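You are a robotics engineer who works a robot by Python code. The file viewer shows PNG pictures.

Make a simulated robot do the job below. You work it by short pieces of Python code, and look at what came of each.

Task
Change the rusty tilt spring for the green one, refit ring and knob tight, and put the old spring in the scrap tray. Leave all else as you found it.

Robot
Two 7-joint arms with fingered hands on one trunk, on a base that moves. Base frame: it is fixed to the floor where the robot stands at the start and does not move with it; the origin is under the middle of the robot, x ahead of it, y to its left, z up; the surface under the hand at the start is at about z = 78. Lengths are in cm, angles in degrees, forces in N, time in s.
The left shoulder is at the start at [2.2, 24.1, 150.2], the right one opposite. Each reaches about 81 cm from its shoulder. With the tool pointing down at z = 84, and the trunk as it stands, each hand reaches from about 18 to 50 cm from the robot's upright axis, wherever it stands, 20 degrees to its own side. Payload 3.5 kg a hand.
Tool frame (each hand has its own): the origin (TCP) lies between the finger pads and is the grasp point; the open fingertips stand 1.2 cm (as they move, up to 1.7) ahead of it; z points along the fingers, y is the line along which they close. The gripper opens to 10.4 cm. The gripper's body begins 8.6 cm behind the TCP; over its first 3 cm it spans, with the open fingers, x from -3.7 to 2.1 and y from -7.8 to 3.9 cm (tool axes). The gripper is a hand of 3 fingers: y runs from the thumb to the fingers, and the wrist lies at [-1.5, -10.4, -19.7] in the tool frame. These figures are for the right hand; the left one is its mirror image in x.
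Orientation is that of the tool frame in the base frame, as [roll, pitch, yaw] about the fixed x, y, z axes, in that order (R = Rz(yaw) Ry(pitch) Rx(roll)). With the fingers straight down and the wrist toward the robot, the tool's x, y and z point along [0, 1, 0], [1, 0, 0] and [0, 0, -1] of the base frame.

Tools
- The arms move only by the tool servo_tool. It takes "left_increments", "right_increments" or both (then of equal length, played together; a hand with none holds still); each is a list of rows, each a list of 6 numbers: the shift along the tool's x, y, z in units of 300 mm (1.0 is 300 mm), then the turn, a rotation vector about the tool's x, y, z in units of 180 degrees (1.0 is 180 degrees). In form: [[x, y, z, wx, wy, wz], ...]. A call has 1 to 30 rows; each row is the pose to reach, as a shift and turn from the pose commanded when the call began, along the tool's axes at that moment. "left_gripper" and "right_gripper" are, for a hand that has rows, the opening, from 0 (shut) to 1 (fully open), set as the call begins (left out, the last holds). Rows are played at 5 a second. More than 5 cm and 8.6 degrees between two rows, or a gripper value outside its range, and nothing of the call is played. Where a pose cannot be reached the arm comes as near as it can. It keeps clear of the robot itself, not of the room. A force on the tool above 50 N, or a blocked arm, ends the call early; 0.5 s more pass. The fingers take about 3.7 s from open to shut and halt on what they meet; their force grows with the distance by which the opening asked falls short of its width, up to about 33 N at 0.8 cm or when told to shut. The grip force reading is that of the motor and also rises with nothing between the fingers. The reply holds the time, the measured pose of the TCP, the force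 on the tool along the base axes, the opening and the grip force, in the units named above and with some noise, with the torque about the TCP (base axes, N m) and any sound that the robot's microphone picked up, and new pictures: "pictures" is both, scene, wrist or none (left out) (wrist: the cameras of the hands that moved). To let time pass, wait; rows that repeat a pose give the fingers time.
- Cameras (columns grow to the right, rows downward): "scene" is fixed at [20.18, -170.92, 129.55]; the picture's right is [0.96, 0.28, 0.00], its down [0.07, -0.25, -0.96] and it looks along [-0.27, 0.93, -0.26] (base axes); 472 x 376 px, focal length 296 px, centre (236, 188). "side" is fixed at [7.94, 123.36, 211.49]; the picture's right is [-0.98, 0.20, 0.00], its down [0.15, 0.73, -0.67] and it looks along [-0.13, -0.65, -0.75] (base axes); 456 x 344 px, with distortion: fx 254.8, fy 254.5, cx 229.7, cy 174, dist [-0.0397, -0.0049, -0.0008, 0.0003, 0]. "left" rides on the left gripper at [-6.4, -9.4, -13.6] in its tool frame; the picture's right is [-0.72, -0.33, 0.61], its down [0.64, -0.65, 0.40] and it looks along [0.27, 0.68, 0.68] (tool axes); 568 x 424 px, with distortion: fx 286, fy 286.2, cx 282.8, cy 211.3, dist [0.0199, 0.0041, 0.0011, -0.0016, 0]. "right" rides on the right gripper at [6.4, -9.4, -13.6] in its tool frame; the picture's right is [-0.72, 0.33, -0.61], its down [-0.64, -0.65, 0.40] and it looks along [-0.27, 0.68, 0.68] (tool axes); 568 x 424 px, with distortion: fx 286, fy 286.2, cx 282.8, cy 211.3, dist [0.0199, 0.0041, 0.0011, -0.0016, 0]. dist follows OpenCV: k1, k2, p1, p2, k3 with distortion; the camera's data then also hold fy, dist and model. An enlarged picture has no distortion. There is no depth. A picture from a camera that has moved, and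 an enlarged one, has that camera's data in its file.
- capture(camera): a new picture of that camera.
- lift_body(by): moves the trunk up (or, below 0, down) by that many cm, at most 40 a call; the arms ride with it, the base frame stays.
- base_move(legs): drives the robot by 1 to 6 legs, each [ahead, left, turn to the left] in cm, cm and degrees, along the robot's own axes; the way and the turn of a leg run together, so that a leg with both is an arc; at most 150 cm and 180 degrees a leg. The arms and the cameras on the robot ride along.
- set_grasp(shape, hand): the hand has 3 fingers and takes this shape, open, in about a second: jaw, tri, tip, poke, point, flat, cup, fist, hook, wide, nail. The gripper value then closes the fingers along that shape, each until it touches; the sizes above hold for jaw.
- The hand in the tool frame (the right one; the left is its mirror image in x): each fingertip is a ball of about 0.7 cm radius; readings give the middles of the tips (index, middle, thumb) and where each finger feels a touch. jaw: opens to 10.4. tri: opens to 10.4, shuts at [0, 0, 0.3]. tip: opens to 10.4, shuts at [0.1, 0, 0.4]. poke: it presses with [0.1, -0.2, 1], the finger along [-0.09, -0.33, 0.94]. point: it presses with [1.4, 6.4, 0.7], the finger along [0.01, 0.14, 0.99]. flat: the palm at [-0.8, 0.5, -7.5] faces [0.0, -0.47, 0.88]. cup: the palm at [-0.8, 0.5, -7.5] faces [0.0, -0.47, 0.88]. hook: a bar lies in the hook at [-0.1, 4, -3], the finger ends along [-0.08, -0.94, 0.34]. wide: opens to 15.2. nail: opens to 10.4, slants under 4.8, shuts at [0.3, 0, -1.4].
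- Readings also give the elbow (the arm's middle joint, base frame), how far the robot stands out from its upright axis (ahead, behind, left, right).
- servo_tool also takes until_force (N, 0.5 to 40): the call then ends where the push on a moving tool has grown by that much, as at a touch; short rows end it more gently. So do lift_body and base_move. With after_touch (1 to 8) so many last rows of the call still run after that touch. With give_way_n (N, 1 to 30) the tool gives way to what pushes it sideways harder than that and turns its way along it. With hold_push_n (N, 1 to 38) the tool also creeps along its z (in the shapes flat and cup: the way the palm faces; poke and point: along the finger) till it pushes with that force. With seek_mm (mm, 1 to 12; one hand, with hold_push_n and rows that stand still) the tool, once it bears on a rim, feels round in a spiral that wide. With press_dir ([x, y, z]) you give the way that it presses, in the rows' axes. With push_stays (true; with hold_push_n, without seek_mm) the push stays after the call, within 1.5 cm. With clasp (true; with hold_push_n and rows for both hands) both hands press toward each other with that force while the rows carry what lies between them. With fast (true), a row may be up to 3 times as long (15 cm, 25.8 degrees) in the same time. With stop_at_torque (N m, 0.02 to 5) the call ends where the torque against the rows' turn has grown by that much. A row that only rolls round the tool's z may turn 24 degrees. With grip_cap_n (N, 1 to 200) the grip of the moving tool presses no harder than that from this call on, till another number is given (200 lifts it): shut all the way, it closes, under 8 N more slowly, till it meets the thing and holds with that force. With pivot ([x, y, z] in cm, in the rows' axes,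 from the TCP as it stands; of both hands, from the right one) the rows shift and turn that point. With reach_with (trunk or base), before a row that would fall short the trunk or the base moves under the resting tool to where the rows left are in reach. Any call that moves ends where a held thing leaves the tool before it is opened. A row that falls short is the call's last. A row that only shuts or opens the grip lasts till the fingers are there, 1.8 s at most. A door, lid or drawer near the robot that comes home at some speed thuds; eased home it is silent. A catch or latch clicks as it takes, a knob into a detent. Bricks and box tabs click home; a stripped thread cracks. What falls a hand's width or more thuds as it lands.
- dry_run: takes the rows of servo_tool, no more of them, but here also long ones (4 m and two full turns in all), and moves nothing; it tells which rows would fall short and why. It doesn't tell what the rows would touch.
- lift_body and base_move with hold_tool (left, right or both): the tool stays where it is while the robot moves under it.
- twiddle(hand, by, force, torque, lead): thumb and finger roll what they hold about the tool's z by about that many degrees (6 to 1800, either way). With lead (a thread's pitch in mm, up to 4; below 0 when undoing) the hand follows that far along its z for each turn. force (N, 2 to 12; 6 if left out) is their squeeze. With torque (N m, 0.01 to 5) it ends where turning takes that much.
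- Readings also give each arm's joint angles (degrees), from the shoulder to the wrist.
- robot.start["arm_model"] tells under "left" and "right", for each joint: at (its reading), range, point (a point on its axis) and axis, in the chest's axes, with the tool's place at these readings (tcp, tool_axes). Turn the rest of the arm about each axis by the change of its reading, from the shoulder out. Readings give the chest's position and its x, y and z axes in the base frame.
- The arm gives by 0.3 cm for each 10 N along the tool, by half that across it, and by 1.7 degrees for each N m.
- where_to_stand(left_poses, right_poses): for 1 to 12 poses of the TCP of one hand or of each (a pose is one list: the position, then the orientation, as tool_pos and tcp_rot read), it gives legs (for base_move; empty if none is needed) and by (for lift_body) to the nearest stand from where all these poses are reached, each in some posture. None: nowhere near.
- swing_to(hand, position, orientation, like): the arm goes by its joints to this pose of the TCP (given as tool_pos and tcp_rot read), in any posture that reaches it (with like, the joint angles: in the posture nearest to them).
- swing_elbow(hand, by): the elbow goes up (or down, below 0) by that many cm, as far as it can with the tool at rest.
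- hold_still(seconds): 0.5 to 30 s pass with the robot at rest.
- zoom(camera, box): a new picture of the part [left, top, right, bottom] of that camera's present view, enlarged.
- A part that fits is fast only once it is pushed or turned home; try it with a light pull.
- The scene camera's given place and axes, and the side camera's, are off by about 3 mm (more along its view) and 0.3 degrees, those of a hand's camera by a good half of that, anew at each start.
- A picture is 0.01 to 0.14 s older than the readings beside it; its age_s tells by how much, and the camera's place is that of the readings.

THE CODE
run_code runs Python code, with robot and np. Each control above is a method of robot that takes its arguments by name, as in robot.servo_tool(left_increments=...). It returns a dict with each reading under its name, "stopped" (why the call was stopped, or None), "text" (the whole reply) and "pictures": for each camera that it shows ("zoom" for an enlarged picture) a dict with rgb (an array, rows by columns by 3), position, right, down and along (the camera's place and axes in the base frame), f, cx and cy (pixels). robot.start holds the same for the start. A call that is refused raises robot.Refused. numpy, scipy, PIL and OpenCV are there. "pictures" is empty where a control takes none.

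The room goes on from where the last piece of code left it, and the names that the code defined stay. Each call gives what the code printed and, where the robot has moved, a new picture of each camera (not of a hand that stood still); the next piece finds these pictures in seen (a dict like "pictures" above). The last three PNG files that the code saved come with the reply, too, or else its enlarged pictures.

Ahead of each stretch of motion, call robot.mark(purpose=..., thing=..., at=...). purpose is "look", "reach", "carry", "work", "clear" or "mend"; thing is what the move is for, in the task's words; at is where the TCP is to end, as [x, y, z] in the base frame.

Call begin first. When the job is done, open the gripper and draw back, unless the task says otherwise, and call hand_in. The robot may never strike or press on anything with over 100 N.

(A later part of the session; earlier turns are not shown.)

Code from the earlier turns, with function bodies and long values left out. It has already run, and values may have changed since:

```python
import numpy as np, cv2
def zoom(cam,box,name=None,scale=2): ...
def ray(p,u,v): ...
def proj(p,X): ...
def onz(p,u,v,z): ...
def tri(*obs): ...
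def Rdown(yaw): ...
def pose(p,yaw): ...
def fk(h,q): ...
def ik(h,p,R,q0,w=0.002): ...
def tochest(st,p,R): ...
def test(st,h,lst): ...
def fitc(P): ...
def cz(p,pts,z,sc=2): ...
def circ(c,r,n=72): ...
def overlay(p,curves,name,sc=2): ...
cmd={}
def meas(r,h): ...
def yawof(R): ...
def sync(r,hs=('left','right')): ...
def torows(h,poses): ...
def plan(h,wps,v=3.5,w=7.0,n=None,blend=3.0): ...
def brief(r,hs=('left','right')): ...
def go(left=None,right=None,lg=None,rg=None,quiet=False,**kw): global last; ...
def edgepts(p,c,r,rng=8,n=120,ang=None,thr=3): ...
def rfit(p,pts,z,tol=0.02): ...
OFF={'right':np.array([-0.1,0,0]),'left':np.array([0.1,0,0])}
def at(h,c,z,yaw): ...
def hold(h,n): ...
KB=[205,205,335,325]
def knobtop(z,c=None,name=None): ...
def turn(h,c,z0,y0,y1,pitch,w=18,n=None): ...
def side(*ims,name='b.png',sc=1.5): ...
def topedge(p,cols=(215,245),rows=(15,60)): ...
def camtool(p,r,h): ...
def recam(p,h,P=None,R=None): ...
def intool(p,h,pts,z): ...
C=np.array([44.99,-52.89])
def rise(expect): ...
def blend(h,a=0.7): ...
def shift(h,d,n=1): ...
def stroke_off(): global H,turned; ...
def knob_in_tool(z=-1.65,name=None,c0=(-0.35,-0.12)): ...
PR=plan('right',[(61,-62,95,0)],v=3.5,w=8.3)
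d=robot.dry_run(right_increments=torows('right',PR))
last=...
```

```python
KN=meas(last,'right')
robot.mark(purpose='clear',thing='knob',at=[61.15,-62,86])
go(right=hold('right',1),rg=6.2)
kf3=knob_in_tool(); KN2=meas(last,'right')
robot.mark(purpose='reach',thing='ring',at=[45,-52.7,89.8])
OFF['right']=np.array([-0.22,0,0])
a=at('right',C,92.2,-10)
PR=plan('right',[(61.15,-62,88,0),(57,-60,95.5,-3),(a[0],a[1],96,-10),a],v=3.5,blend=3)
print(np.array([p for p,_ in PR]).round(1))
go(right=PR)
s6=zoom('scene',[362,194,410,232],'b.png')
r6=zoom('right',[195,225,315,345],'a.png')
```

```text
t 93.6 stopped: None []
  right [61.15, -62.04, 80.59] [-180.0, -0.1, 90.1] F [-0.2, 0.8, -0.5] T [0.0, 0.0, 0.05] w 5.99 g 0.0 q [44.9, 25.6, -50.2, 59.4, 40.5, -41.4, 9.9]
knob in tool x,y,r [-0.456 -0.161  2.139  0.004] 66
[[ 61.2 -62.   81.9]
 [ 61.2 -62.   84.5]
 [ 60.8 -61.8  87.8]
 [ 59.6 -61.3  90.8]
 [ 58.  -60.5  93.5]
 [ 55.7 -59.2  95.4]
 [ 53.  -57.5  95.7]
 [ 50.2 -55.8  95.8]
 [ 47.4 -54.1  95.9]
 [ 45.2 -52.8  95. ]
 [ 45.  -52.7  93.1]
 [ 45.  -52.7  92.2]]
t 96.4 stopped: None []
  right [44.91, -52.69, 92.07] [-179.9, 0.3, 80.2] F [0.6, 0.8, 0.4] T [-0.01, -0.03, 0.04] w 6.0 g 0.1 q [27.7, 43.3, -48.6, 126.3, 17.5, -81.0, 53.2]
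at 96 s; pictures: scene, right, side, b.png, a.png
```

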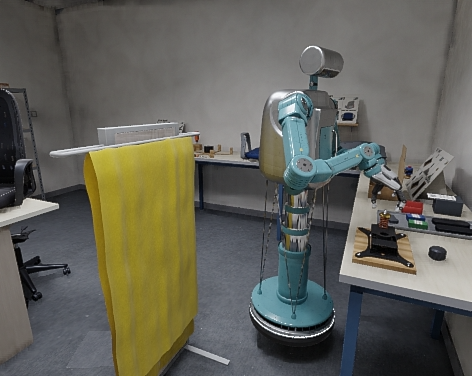

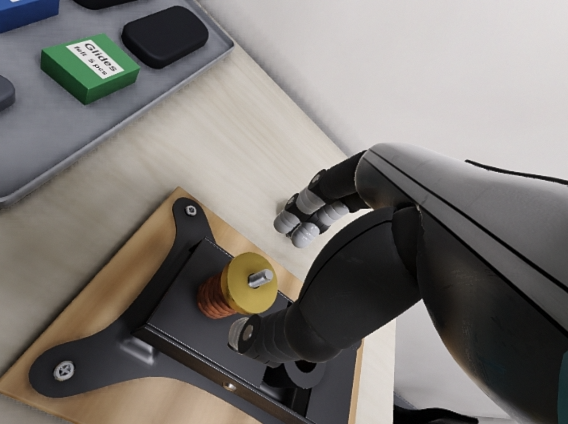

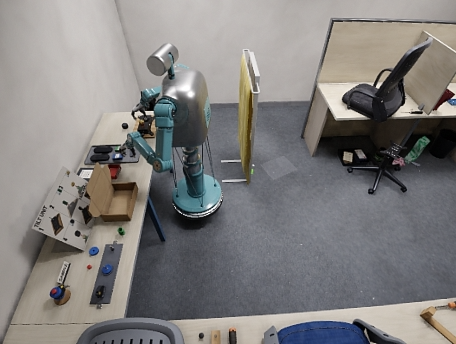

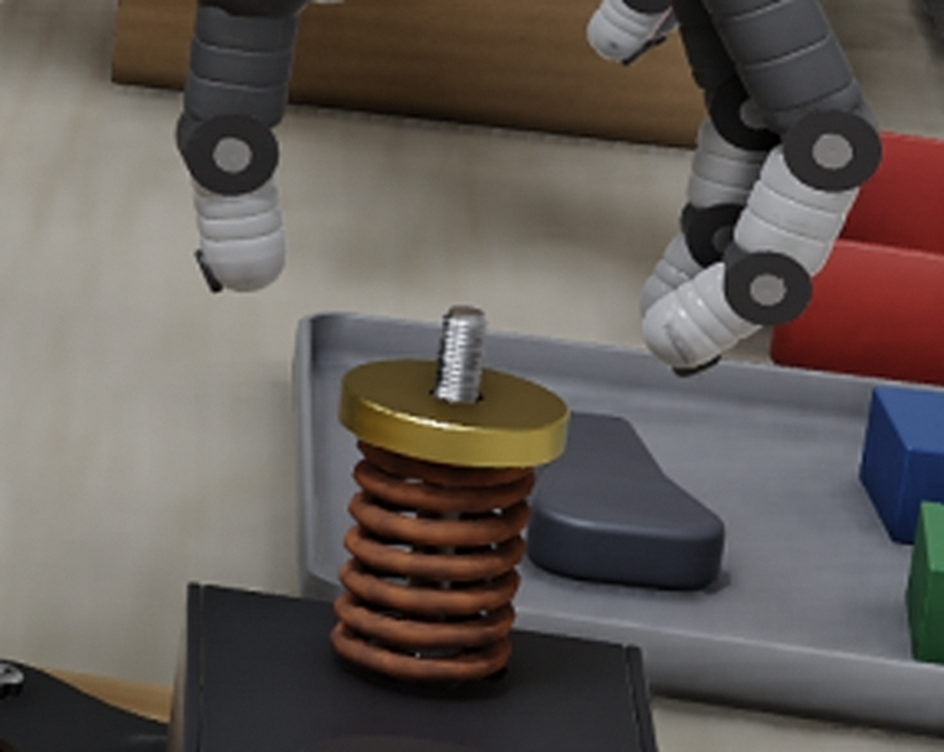

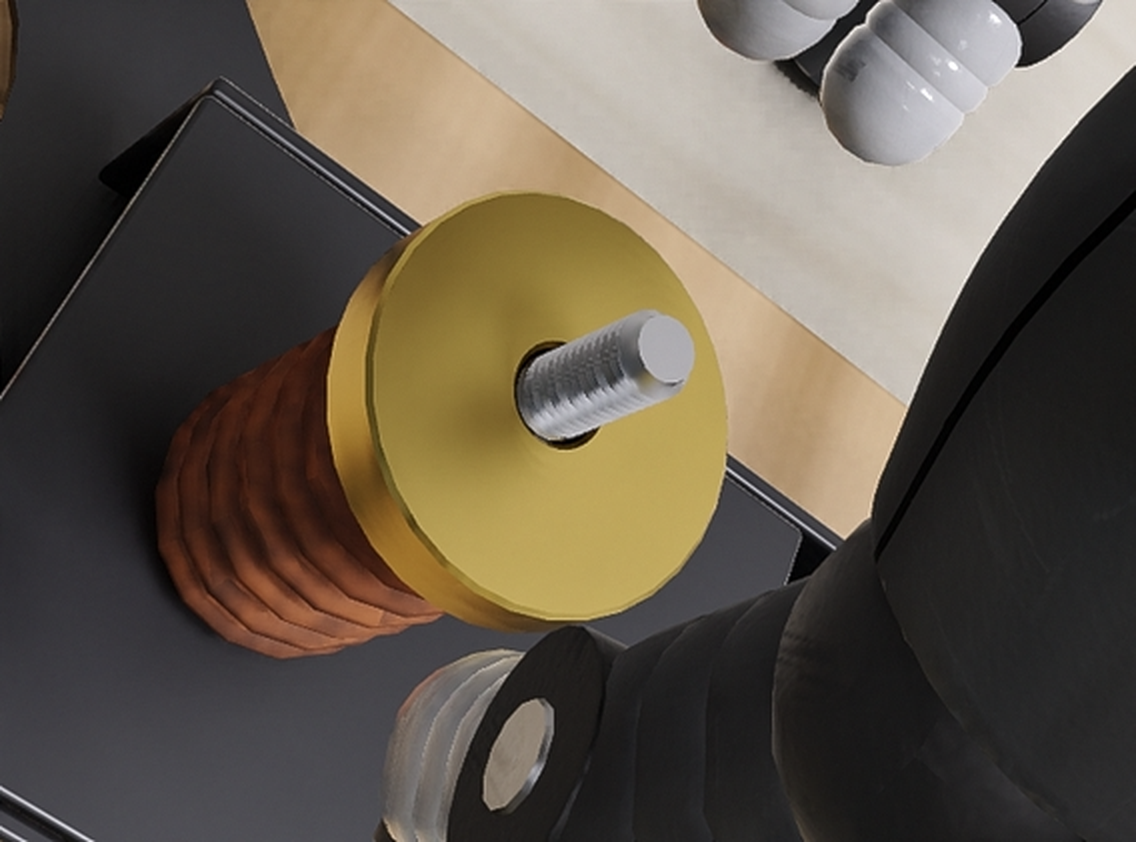

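```python
def tipsw(r,h):
    P,R=meas(r,h); return P+R.apply(np.array(r[h+'_fingertips']))
def ony(p,u,v,y):
    o,d=ray(p,u,v); return o+d*(y-o[1])/d[1]
tw=tipsw(last,'right'); print(tw, proj(s6,tw)*2)
print('thumb',ony(s6,245/2,252/2,tw[2,1])-tw[2],'middle',ony(s6,682/2,330/2,tw[1,1])-tw[1])
print('ring top',ony(s6,457/2,396/2,-52.89),'ring bottom',ony(s6,452/2,431/2,-52.89),'stud top',ony(s6,465/2,312/2,-52.89))
P,R=meas(last,'right'); p=recam(r6,'right',P,R)
rp=[(375,400),(385,290),(425,225),(520,192),(600,215),(690,310),(727,430),(715,510),(660,590),(575,617),(490,600),(410,510)]
for z in (89.6,89.8,90): print(z,cz(p,rp,z))
for z in (91.1,91.3,91.5): print(z,onz(p,666/2,348/2,z))
```

```text
[[ 48.771 -52.719  91.71 ]
 [ 48.42  -54.394  91.679]
 [ 41.007 -52.017  91.777]] [[686.871 333.344]
 [685.769 361.899]
 [242.027 280.808]]
thumb [-0.01  -0.     0.592] middle [-0.14  0.    0.62]
ring top [ 44.923 -52.89   90.086] ring bottom [ 44.922 -52.89   89.363] stud top [ 44.854 -52.89   91.805]
89.6 [ 44.867 -53.049   2.      0.041]
89.8 [ 44.766 -52.945   1.975   0.04 ]
90 [ 44.665 -52.841   1.95    0.04 ]
91.1 [ 45.037 -53.187  91.1  ]
91.3 [ 44.923 -53.071  91.3  ]
91.5 [ 44.809 -52.954  91.5  ]
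at 96 s; pictures: none, as the robot has not moved
```

```python
blend('right',0.7)
go(right=plan('right',[at('right',[44.96,-52.88],89.6,-10)],v=1.5),rg=4.7)
s7=zoom('scene',[366,198,406,230],'b.png')
r7=zoom('right',[215,200,335,320],'a.png')
print(last['right_fingertips'],cmd['right'][0])
```

```text
t 97.2 stopped: None []
  right [45.07, -52.61, 89.68] [179.9, -0.3, 79.7] F [0.1, -0.4, -0.4] T [-0.01, -0.02, 0.0] w 4.75 g 0.0 q [25.3, 42.7, -49.4, 122.7, 14.6, -76.3, 53.8]
[[0.62, 2.99, 0.46], [-1.06, 3.04, 0.44], [0.04, -3.03, 0.28]] [ 44.998 -52.663  89.6  ]
at 97 s; pictures: scene, right, side, b.png, a.png
```

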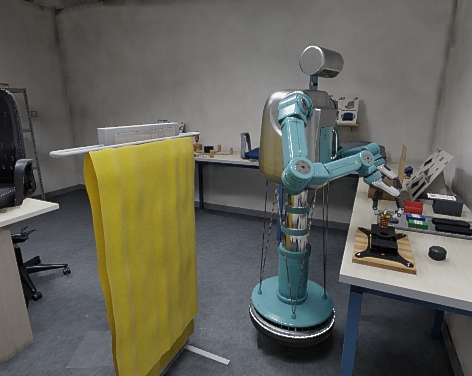

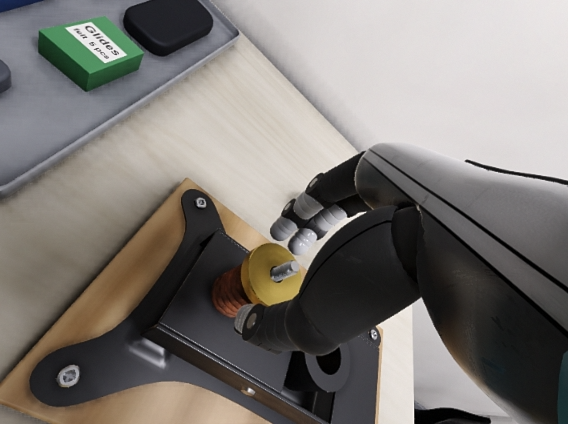

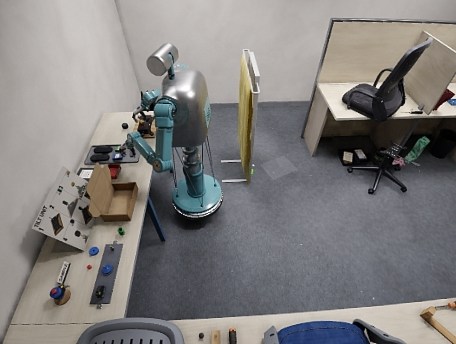

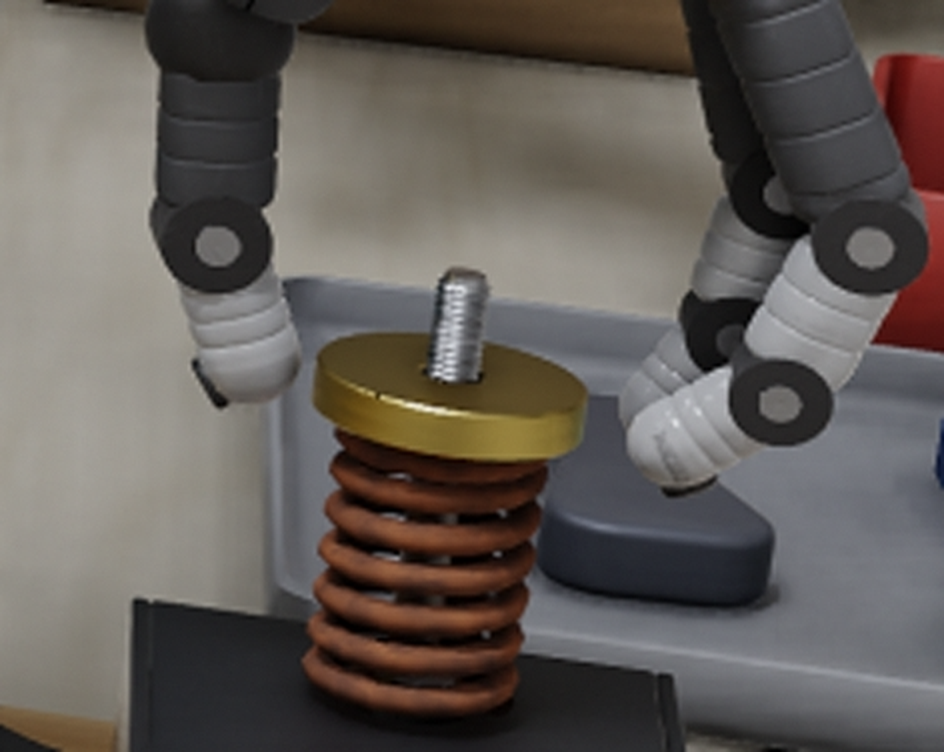

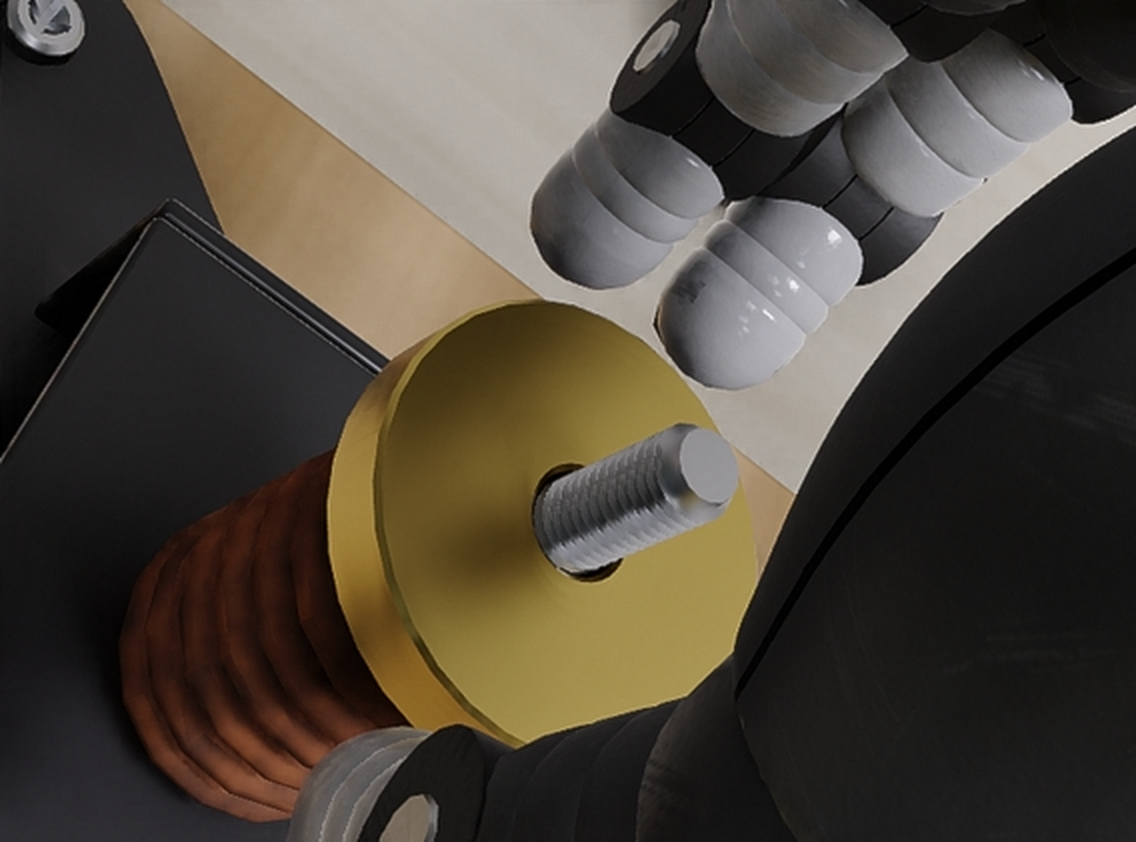

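```python
go(right=shift('right',[-0.08,-0.04,-0.1])*3,rg=2.7,grip_cap_n=12)
s8=zoom('scene',[366,198,406,230],'b.png')
r8=zoom('right',[215,200,335,320],'a.png')
print(last['right_fingertips'],last.get('right_touch'))
```

```text
t 98.4 stopped: None []
  right [45.18, -52.69, 89.66] [179.9, -0.3, 79.7] F [-0.5, 0.2, -0.7] T [0.0, 0.05, 0.01] w 3.45 g 12.2 q [25.1, 42.8, -49.4, 122.9, 14.6, -76.3, 53.9]
[[0.63, 2.33, 0.34], [-1.03, 2.29, 0.38], [0.06, -2.4, 0.2]] [[0.6, 1.76, 0.45], [-0.93, 1.8, 0.39], [0.0, -1.86, 0.35]]
at 98 s; pictures: scene, right, side, b.png, a.png
```

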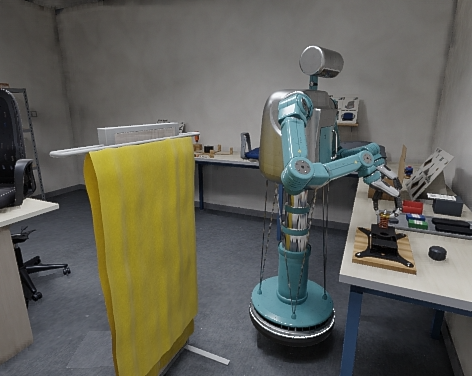

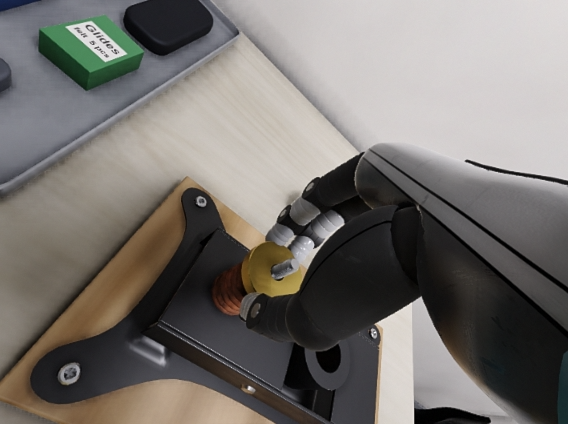

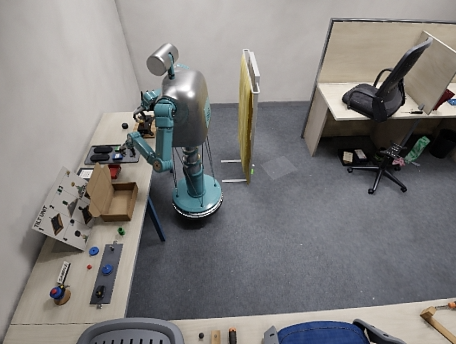

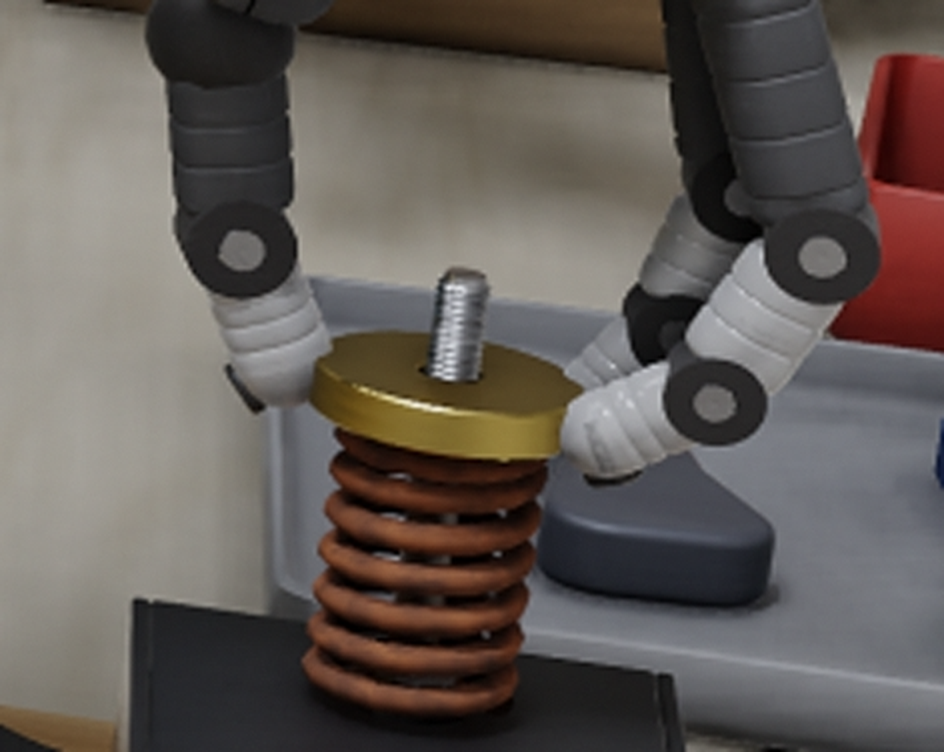

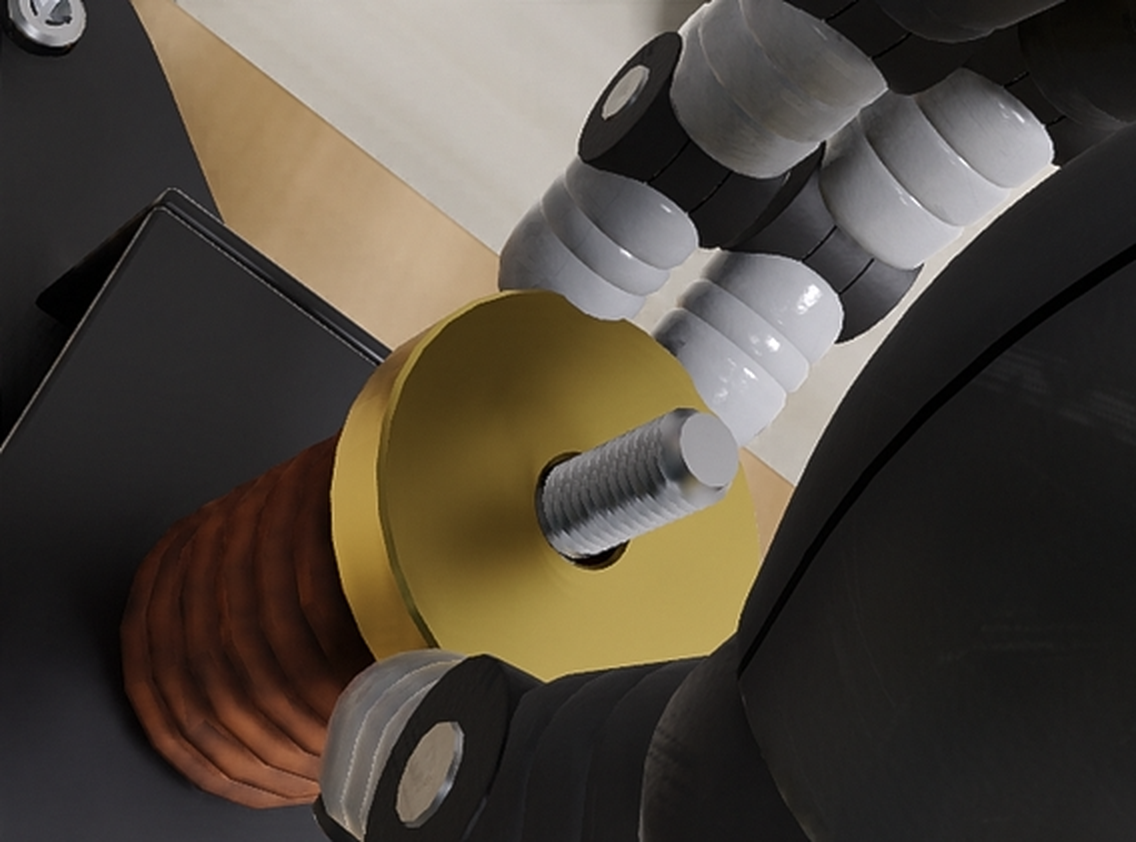

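```python
RG=cmd['right']; print(RG[0])
robot.mark(purpose='carry',thing='ring',at=[46,-76,93])
go(right=[(cmd['right'][0]+[0,0,dz],cmd['right'][1]) for dz in (0.3,0.8,1.3,1.8,2.3,2.8,3.3)],until_force=7)
s9=zoom('scene',[366,194,406,226],'b.png')
r9=zoom('right',[195,215,315,335],'a.png')
print(last['right_fingertips'],last.get('right_touch'))
```

```text
[ 44.918 -52.703  89.5  ]
t 100.1 stopped: None []
  right [44.96, -52.54, 92.84] [179.8, -0.3, 79.7] F [0.6, 0.3, -1.2] T [-0.02, 0.01, 0.0] w 3.37 g 12.3 q [28.5, 43.8, -48.3, 127.3, 18.5, -81.7, 54.1]
[[0.65, 2.19, 0.42], [-1.21, 2.17, 0.46], [0.11, -2.48, 0.33]] [[0.46, 1.83, 0.52], [-1.02, 1.76, 0.38], [-0.04, -2.04, 0.27]]
at 100 s; pictures: scene, right, side, b.png, a.png
```

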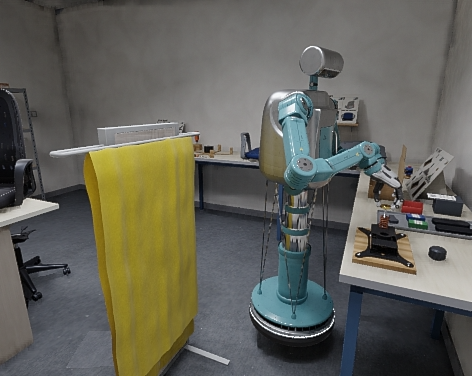

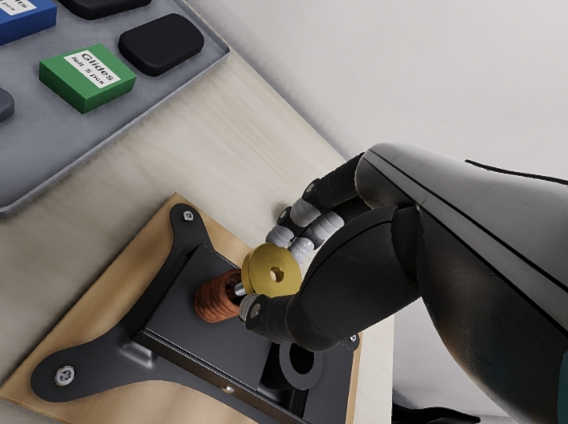

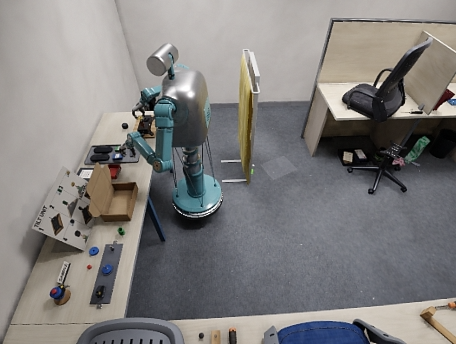

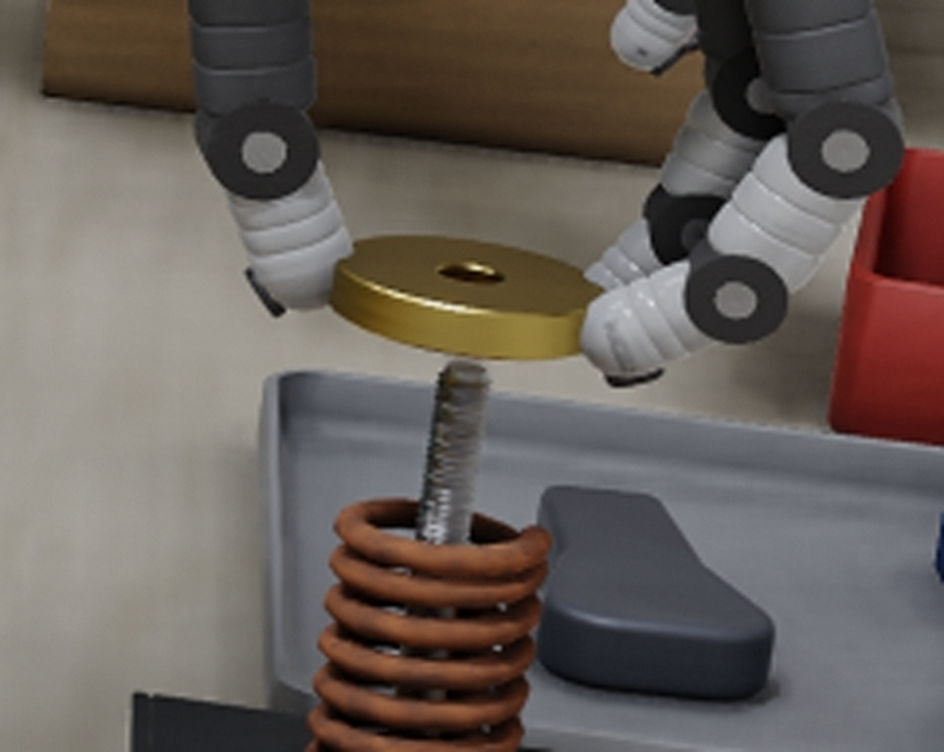

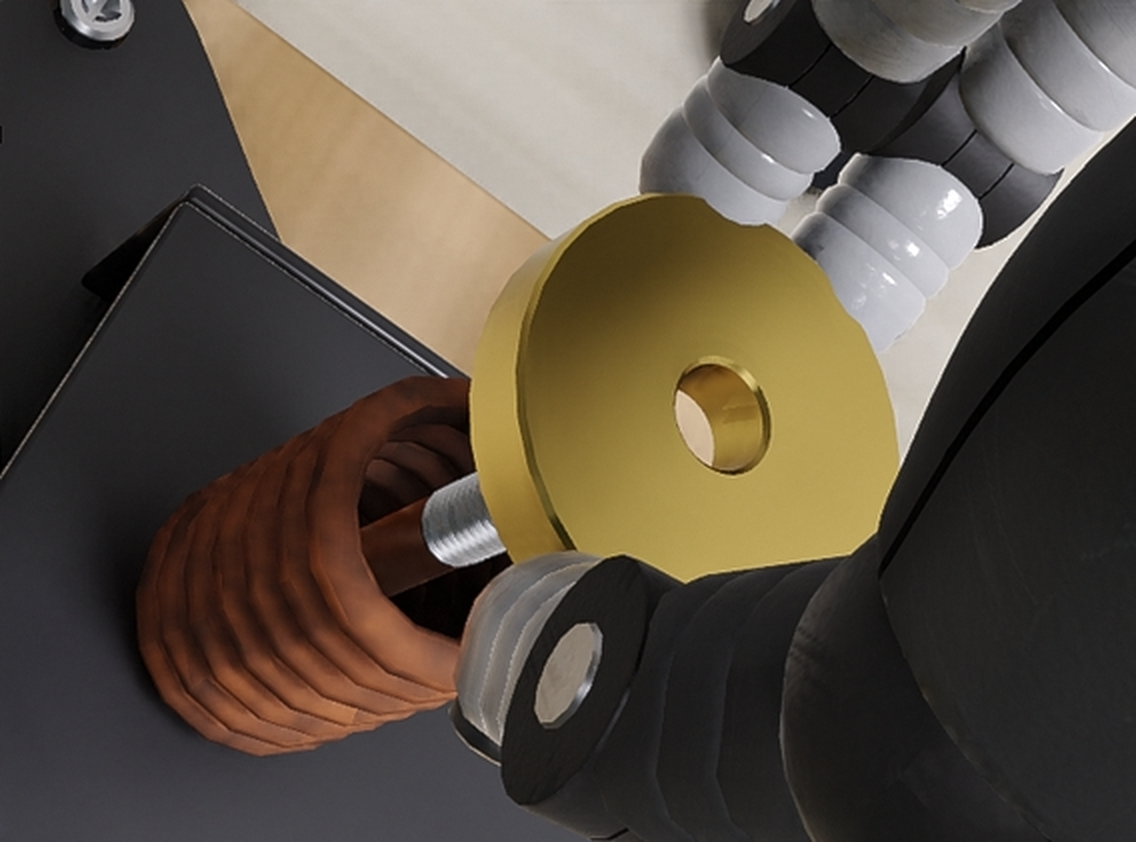

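```python
RUP=cmd['right']; RUPm=meas(last,'right')
print(meas(last,'left')[0],cmd['left'][0]); blend('left',0.5)
OFF['left']=np.array([0.15,0,0])
robot.mark(purpose='reach',thing='rusty tilt spring',at=[44.85,-52.95,88.0])
a=at('left',C,92.5,-62)
PL=plan('left',[(49.5,-31,97,-42),(a[0],a[1],96.5,-62),a],v=3.8,blend=6)
PR=plan('right',[(*RUP[0][:2],95.0,-10),(55,-77,90.5,0)],v=3.5,blend=2)
print(np.array([p for p,_ in PL]).round(1),np.array([p for p,_ in PR]).round(1))
d=robot.dry_run(left_increments=torows('left',PL),right_increments=torows('right',PR+[PR[-1]]*(len(PL)-len(PR)))); print(d['text'])
if 'every row is in reach' in d['text']:
    go(left=PL,right=PR,lg=4.6)
    s10=zoom('scene',[362,194,410,232],'b.png')
    l10=zoom('left',[255,225,375,345],'a.png')
```

```text
[ 52.16 -15.83  87.98] [ 52.01 -15.97  88.06]
[[ 51.9 -17.1  88.7]
 [ 51.5 -19.6  90.2]
 [ 50.9 -22.6  92. ]
 [ 50.4 -25.7  93.8]
 [ 49.9 -28.8  95.5]
 [ 49.2 -32.2  96.5]
 [ 48.5 -35.7  96.9]
 [ 47.8 -39.2  96.8]
 [ 47.  -42.7  96.7]
 [ 46.3 -46.2  96.7]
 [ 45.5 -49.7  96.5]
 [ 44.9 -52.6  95.5]
 [ 44.9 -53.   93.5]
 [ 44.9 -53.   92.5]] [[ 44.9 -52.7  94.1]
 [ 45.8 -54.8  94.6]
 [ 47.  -57.6  94.1]
 [ 48.2 -60.5  93.6]
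 [ 49.4 -63.4  93. ]
 [ 50.6 -66.3  92.5]
 [ 51.8 -69.2  91.9]
 [ 52.9 -72.1  91.4]
 [ 54.  -74.5  91. ]
 [ 54.7 -76.2  90.7]
 [ 55.  -77.   90.5]]
every row is in reach
left fingertips at the last pose, as now bent (base frame): [[45.9, -56.3, 92.1], [47.4, -55.6, 92.1], [43.2, -49.9, 92.2]]
right fingertips at the last pose, as now bent (base frame): [[57.2, -76.4, 90.1], [57.2, -78.1, 90.1], [52.5, -76.9, 90.2]]
t 103.1 stopped: stopped in row 12 (right hand): the held thing left the tool; the commanded pose is now the measured one ['heard: thud']
  left [45.14, -51.48, 95.8] [180.0, -0.1, 29.6] F [0.7, -0.1, 0.0] T [-0.01, 0.01, 0.0] w 4.64 g 0.1 q [50.7, -6.9, -67.4, 87.4, 23.2, -77.1, 31.0]
  right [54.93, -76.9, 90.51] [179.8, -0.2, 89.9] F [0.5, -0.3, -0.5] T [-0.01, 0.01, -0.02] w 2.66 g 0.0 q [45.0, 48.4, -41.8, 71.3, 63.4, -49.7, -6.8]
at 103 s; pictures: scene, right, left, side, b.png, a.png
```

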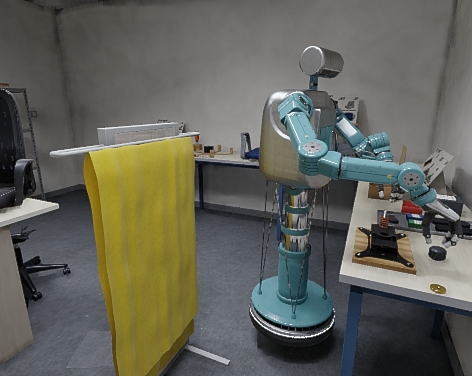

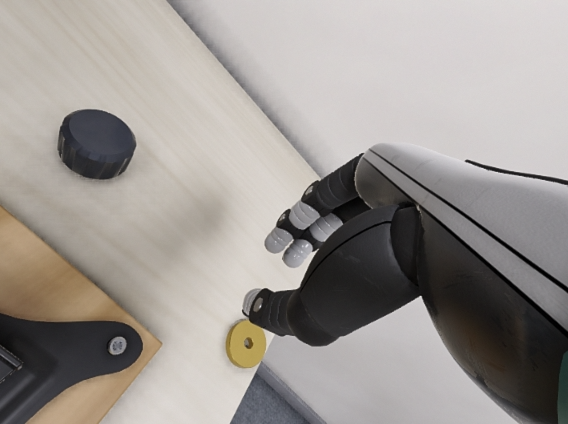

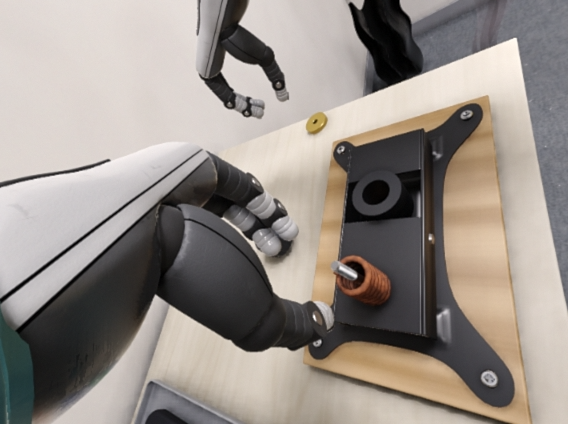

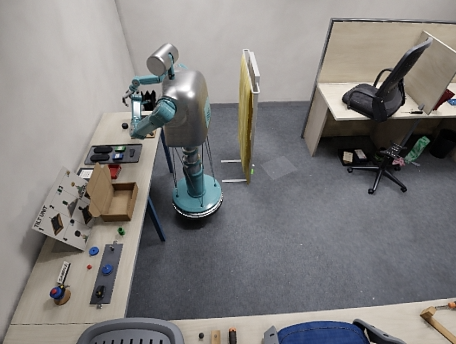

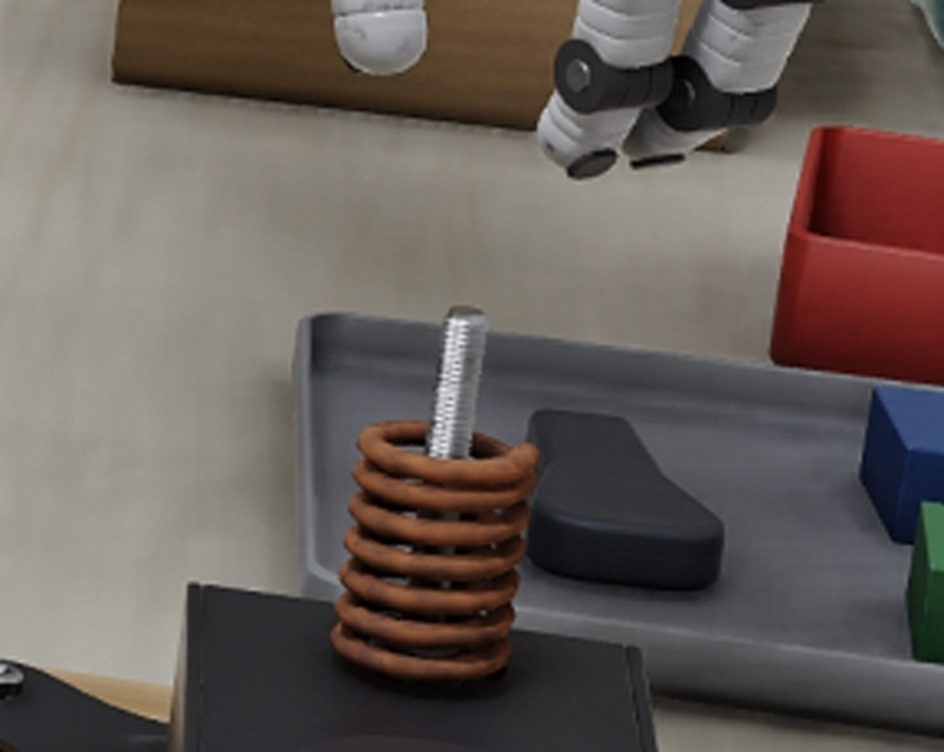

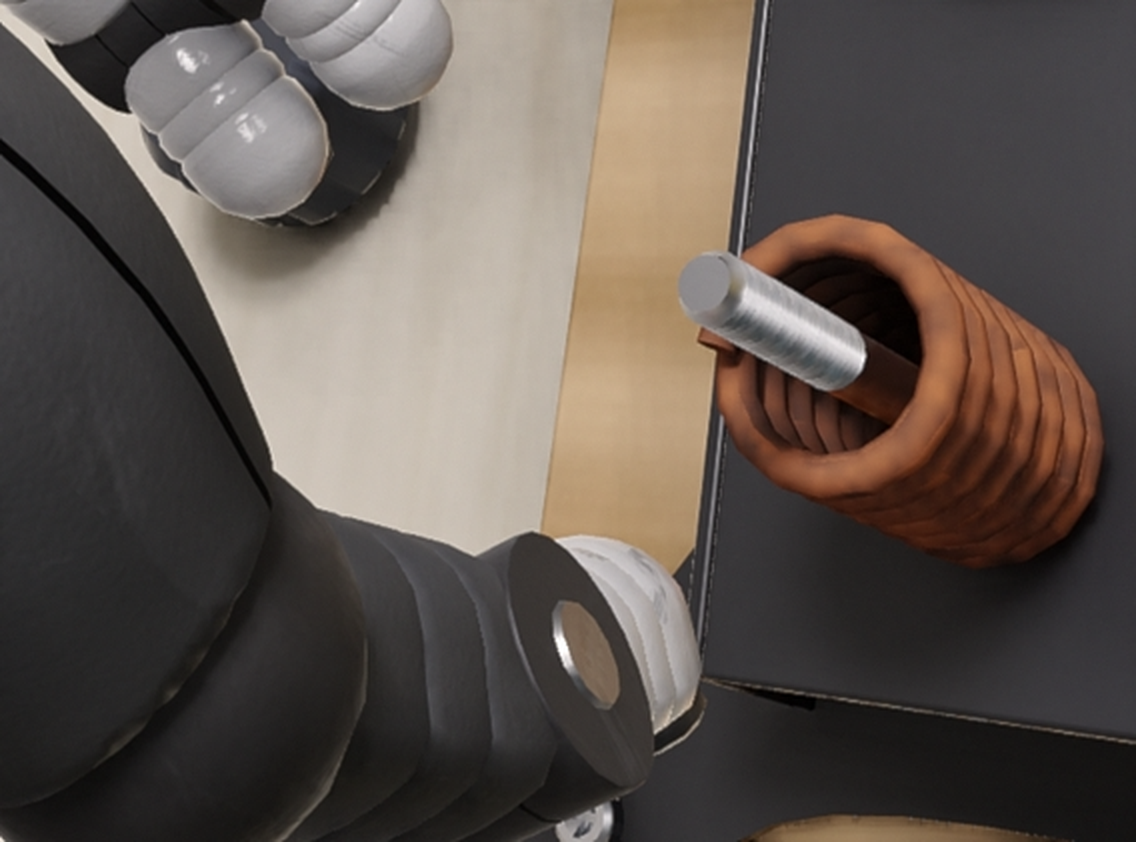

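```python
print(last['text'])
r11=zoom('right',[205,300,295,390],'a.png')
s11=zoom('scene',[412,268,462,308],'b.png')
l11=zoom('left',[285,95,355,160],'c.png')
print(onz(seen['right'],248,343,78.8),onz(seen['left'],315,122,78.8))
```

```text
time: 103.1
left_tool_pos: [45.14, -51.48, 95.8]
left_tcp_rot: [180.0, -0.1, 29.6]
left_contact_force: [0.7, -0.1, 0.0]
left_ft_torque: [-0.01, 0.01, 0.0]
left_width: 4.64
left_gripper_force: 0.1
left_shape: jaw
left_fingertips: [[-0.56, 3.02, 0.39], [1.07, 3.05, 0.42], [0.05, -3.12, 0.3]]
left_joint angles: [50.7, -6.9, -67.4, 87.4, 23.2, -77.1, 31.0]
left_elbow: [40.66, -14.62, 108.38]
right_tool_pos: [54.93, -76.9, 90.51]
right_tcp_rot: [179.8, -0.2, 89.9]
right_contact_force: [0.5, -0.3, -0.5]
right_ft_torque: [-0.01, 0.01, -0.02]
right_width: 2.66
right_gripper_force: 0.0
right_shape: jaw
right_fingertips: [[0.6, 2.01, 0.38], [-1.11, 2.12, 0.37], [-0.02, -2.16, 0.31]]
right_joint angles: [45.0, 48.4, -41.8, 71.3, 63.4, -49.7, -6.8]
right_elbow: [16.82, -73.45, 113.22]
left joints allow a turn about the tool's z of: [80.0, -30.0]
right joints allow a turn about the tool's z of: [120.0, -40.0]
trunk travel left (down, up): [-37.7, 37.7]
robot x, y, heading: [10.06, -24.68, -15.5]
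stands out: [63.8, 24.0, 29.9, 52.7]
chest position: [12.33, -25.01, 128.29]
chest axes: [[0.9603, -0.2689, -0.0743], [0.2696, 0.963, 0.0002], [0.0715, -0.0202, 0.9972]]
heard: thud
stopped in row 12 (right hand): the held thing left the tool; the commanded pose is now the measured one
[ 54.989 -83.232  78.8  ] [ 55.178 -83.189  78.8  ]
at 103 s; pictures: a.png, b.png, c.png
```

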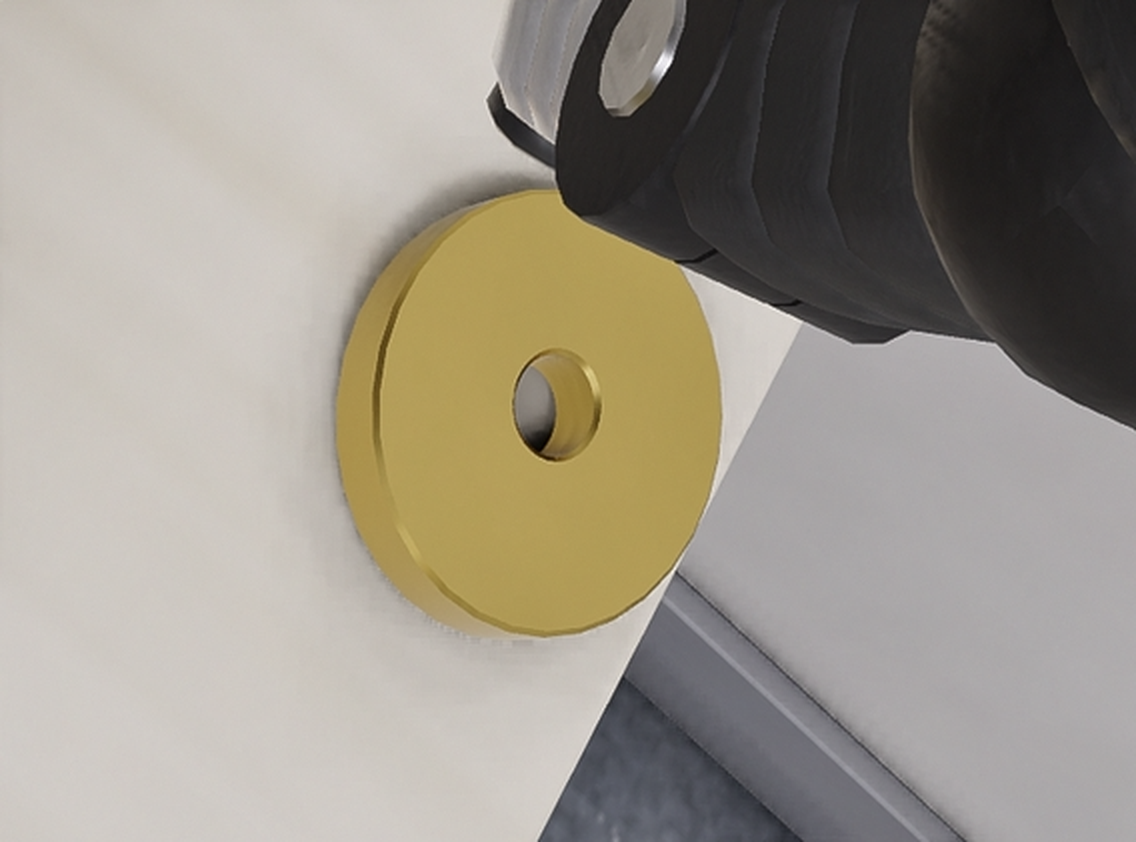

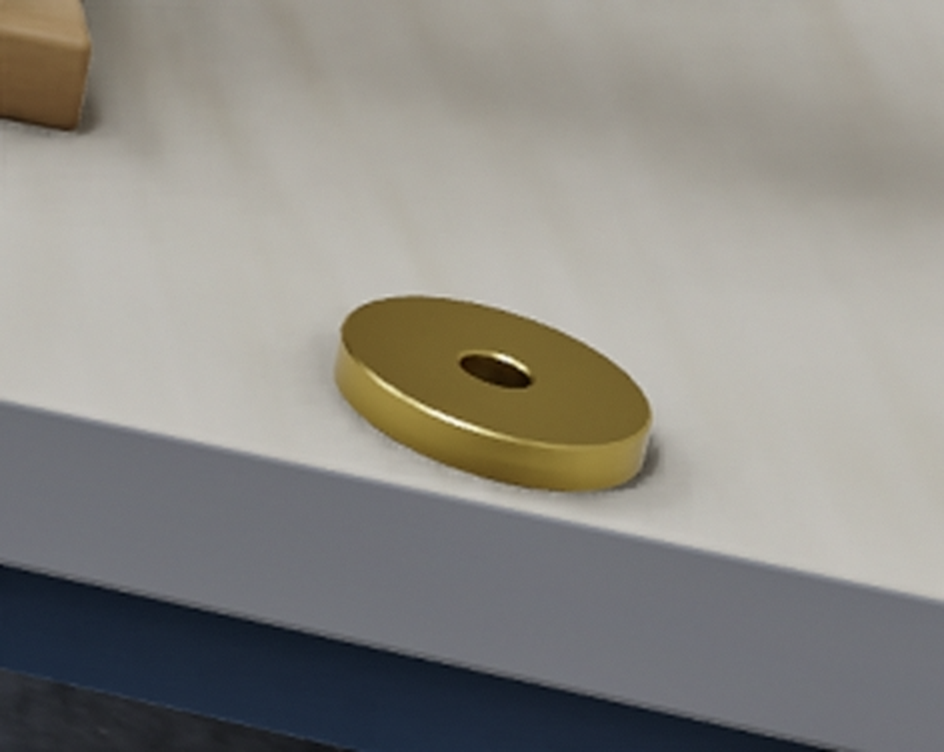

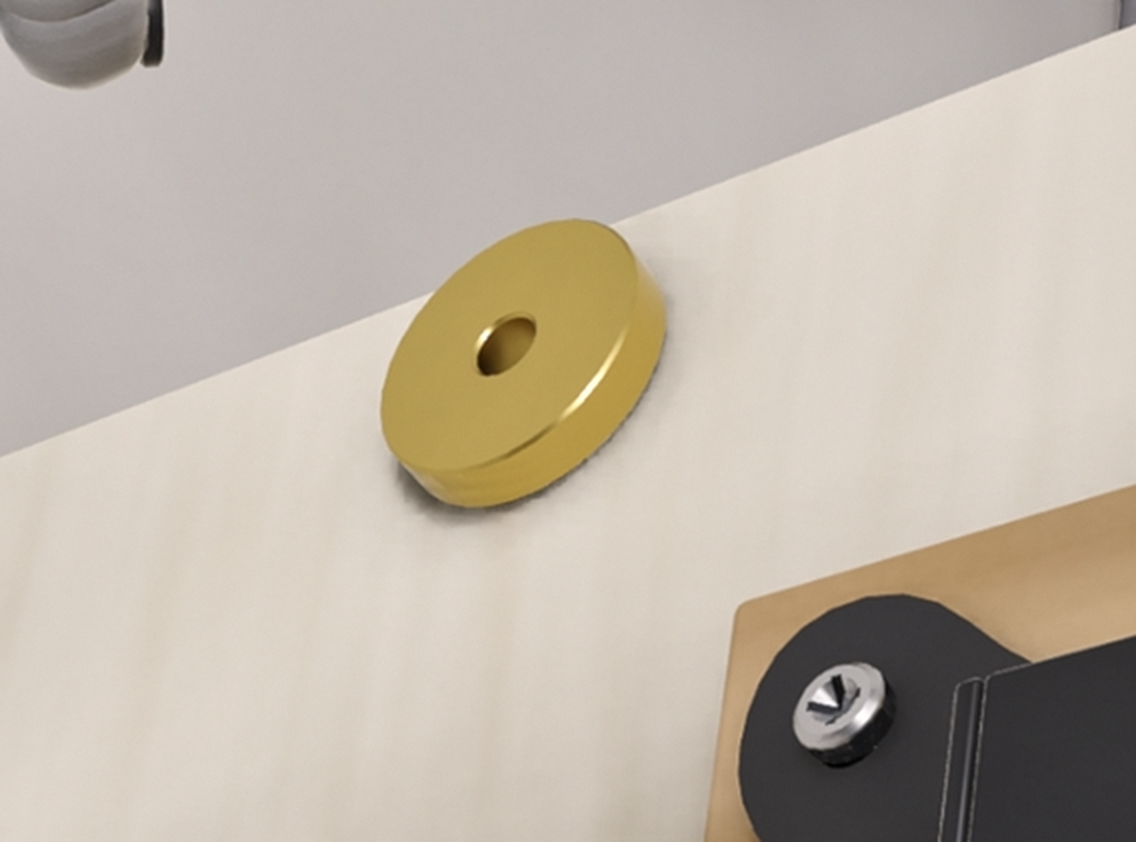

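```python
print('ring',onz(r11,557/2,405/2,78.7),onz(l11,505/2,344/2,78.7),tri((r11,557/2,405/2),(l11,505/2,344/2)))
print('edge',onz(r11,538/2,841/2,78),onz(r11,803/2,324/2,78),onz(l11,0,458/2,78),onz(l11,1135/2,27/2,78))
for z in (91.1,91.3): print('stud by left cam',onz(l10,705/2,286/2,z))
sp=[(835,213),(885,226),(940,272),(968,350),(950,440),(900,485),(825,501),(770,480),(725,420),(717,375),(775,232)]
print('spring top',cz(l10,sp,88.6))
OFF['left']=np.array([0.2,0,0])
a=at('left',C,87.7,-62)
go(left=plan('left',[(a[0],a[1],93,-62),a],v=2.5,blend=1.5))
s12=zoom('scene',[362,198,410,236],'b.png')
l12=zoom('left',[235,205,355,325],'a.png')
print(cmd['left'][0])
```

```text
ring [ 55.067 -83.362  78.7  ] [ 55.204 -83.379  78.7  ] (array([ 55.1 , -83.31,  78.77]), [0.06, 0.06])
edge [ 51.884 -85.319  78.   ] [ 57.536 -86.134  78.   ] [ 64.864 -87.024  78.   ] [ 46.602 -84.369  78.   ]
stud by left cam [ 44.991 -52.895  91.1  ]
stud by left cam [ 44.881 -52.824  91.3  ]
spring top [ 44.724 -52.783   1.587   0.063]
t 104.5 stopped: None []
  left [44.94, -52.94, 87.86] [180.0, -0.1, 28.2] F [0.6, 0.1, -0.2] T [0.04, -0.04, -0.01] w 4.64 g 0.1 q [56.2, -7.3, -84.5, 73.8, 28.0, -58.7, 40.2]
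[ 44.813 -52.984  87.7  ]
at 105 s; pictures: scene, left, side, b.png, a.png
```

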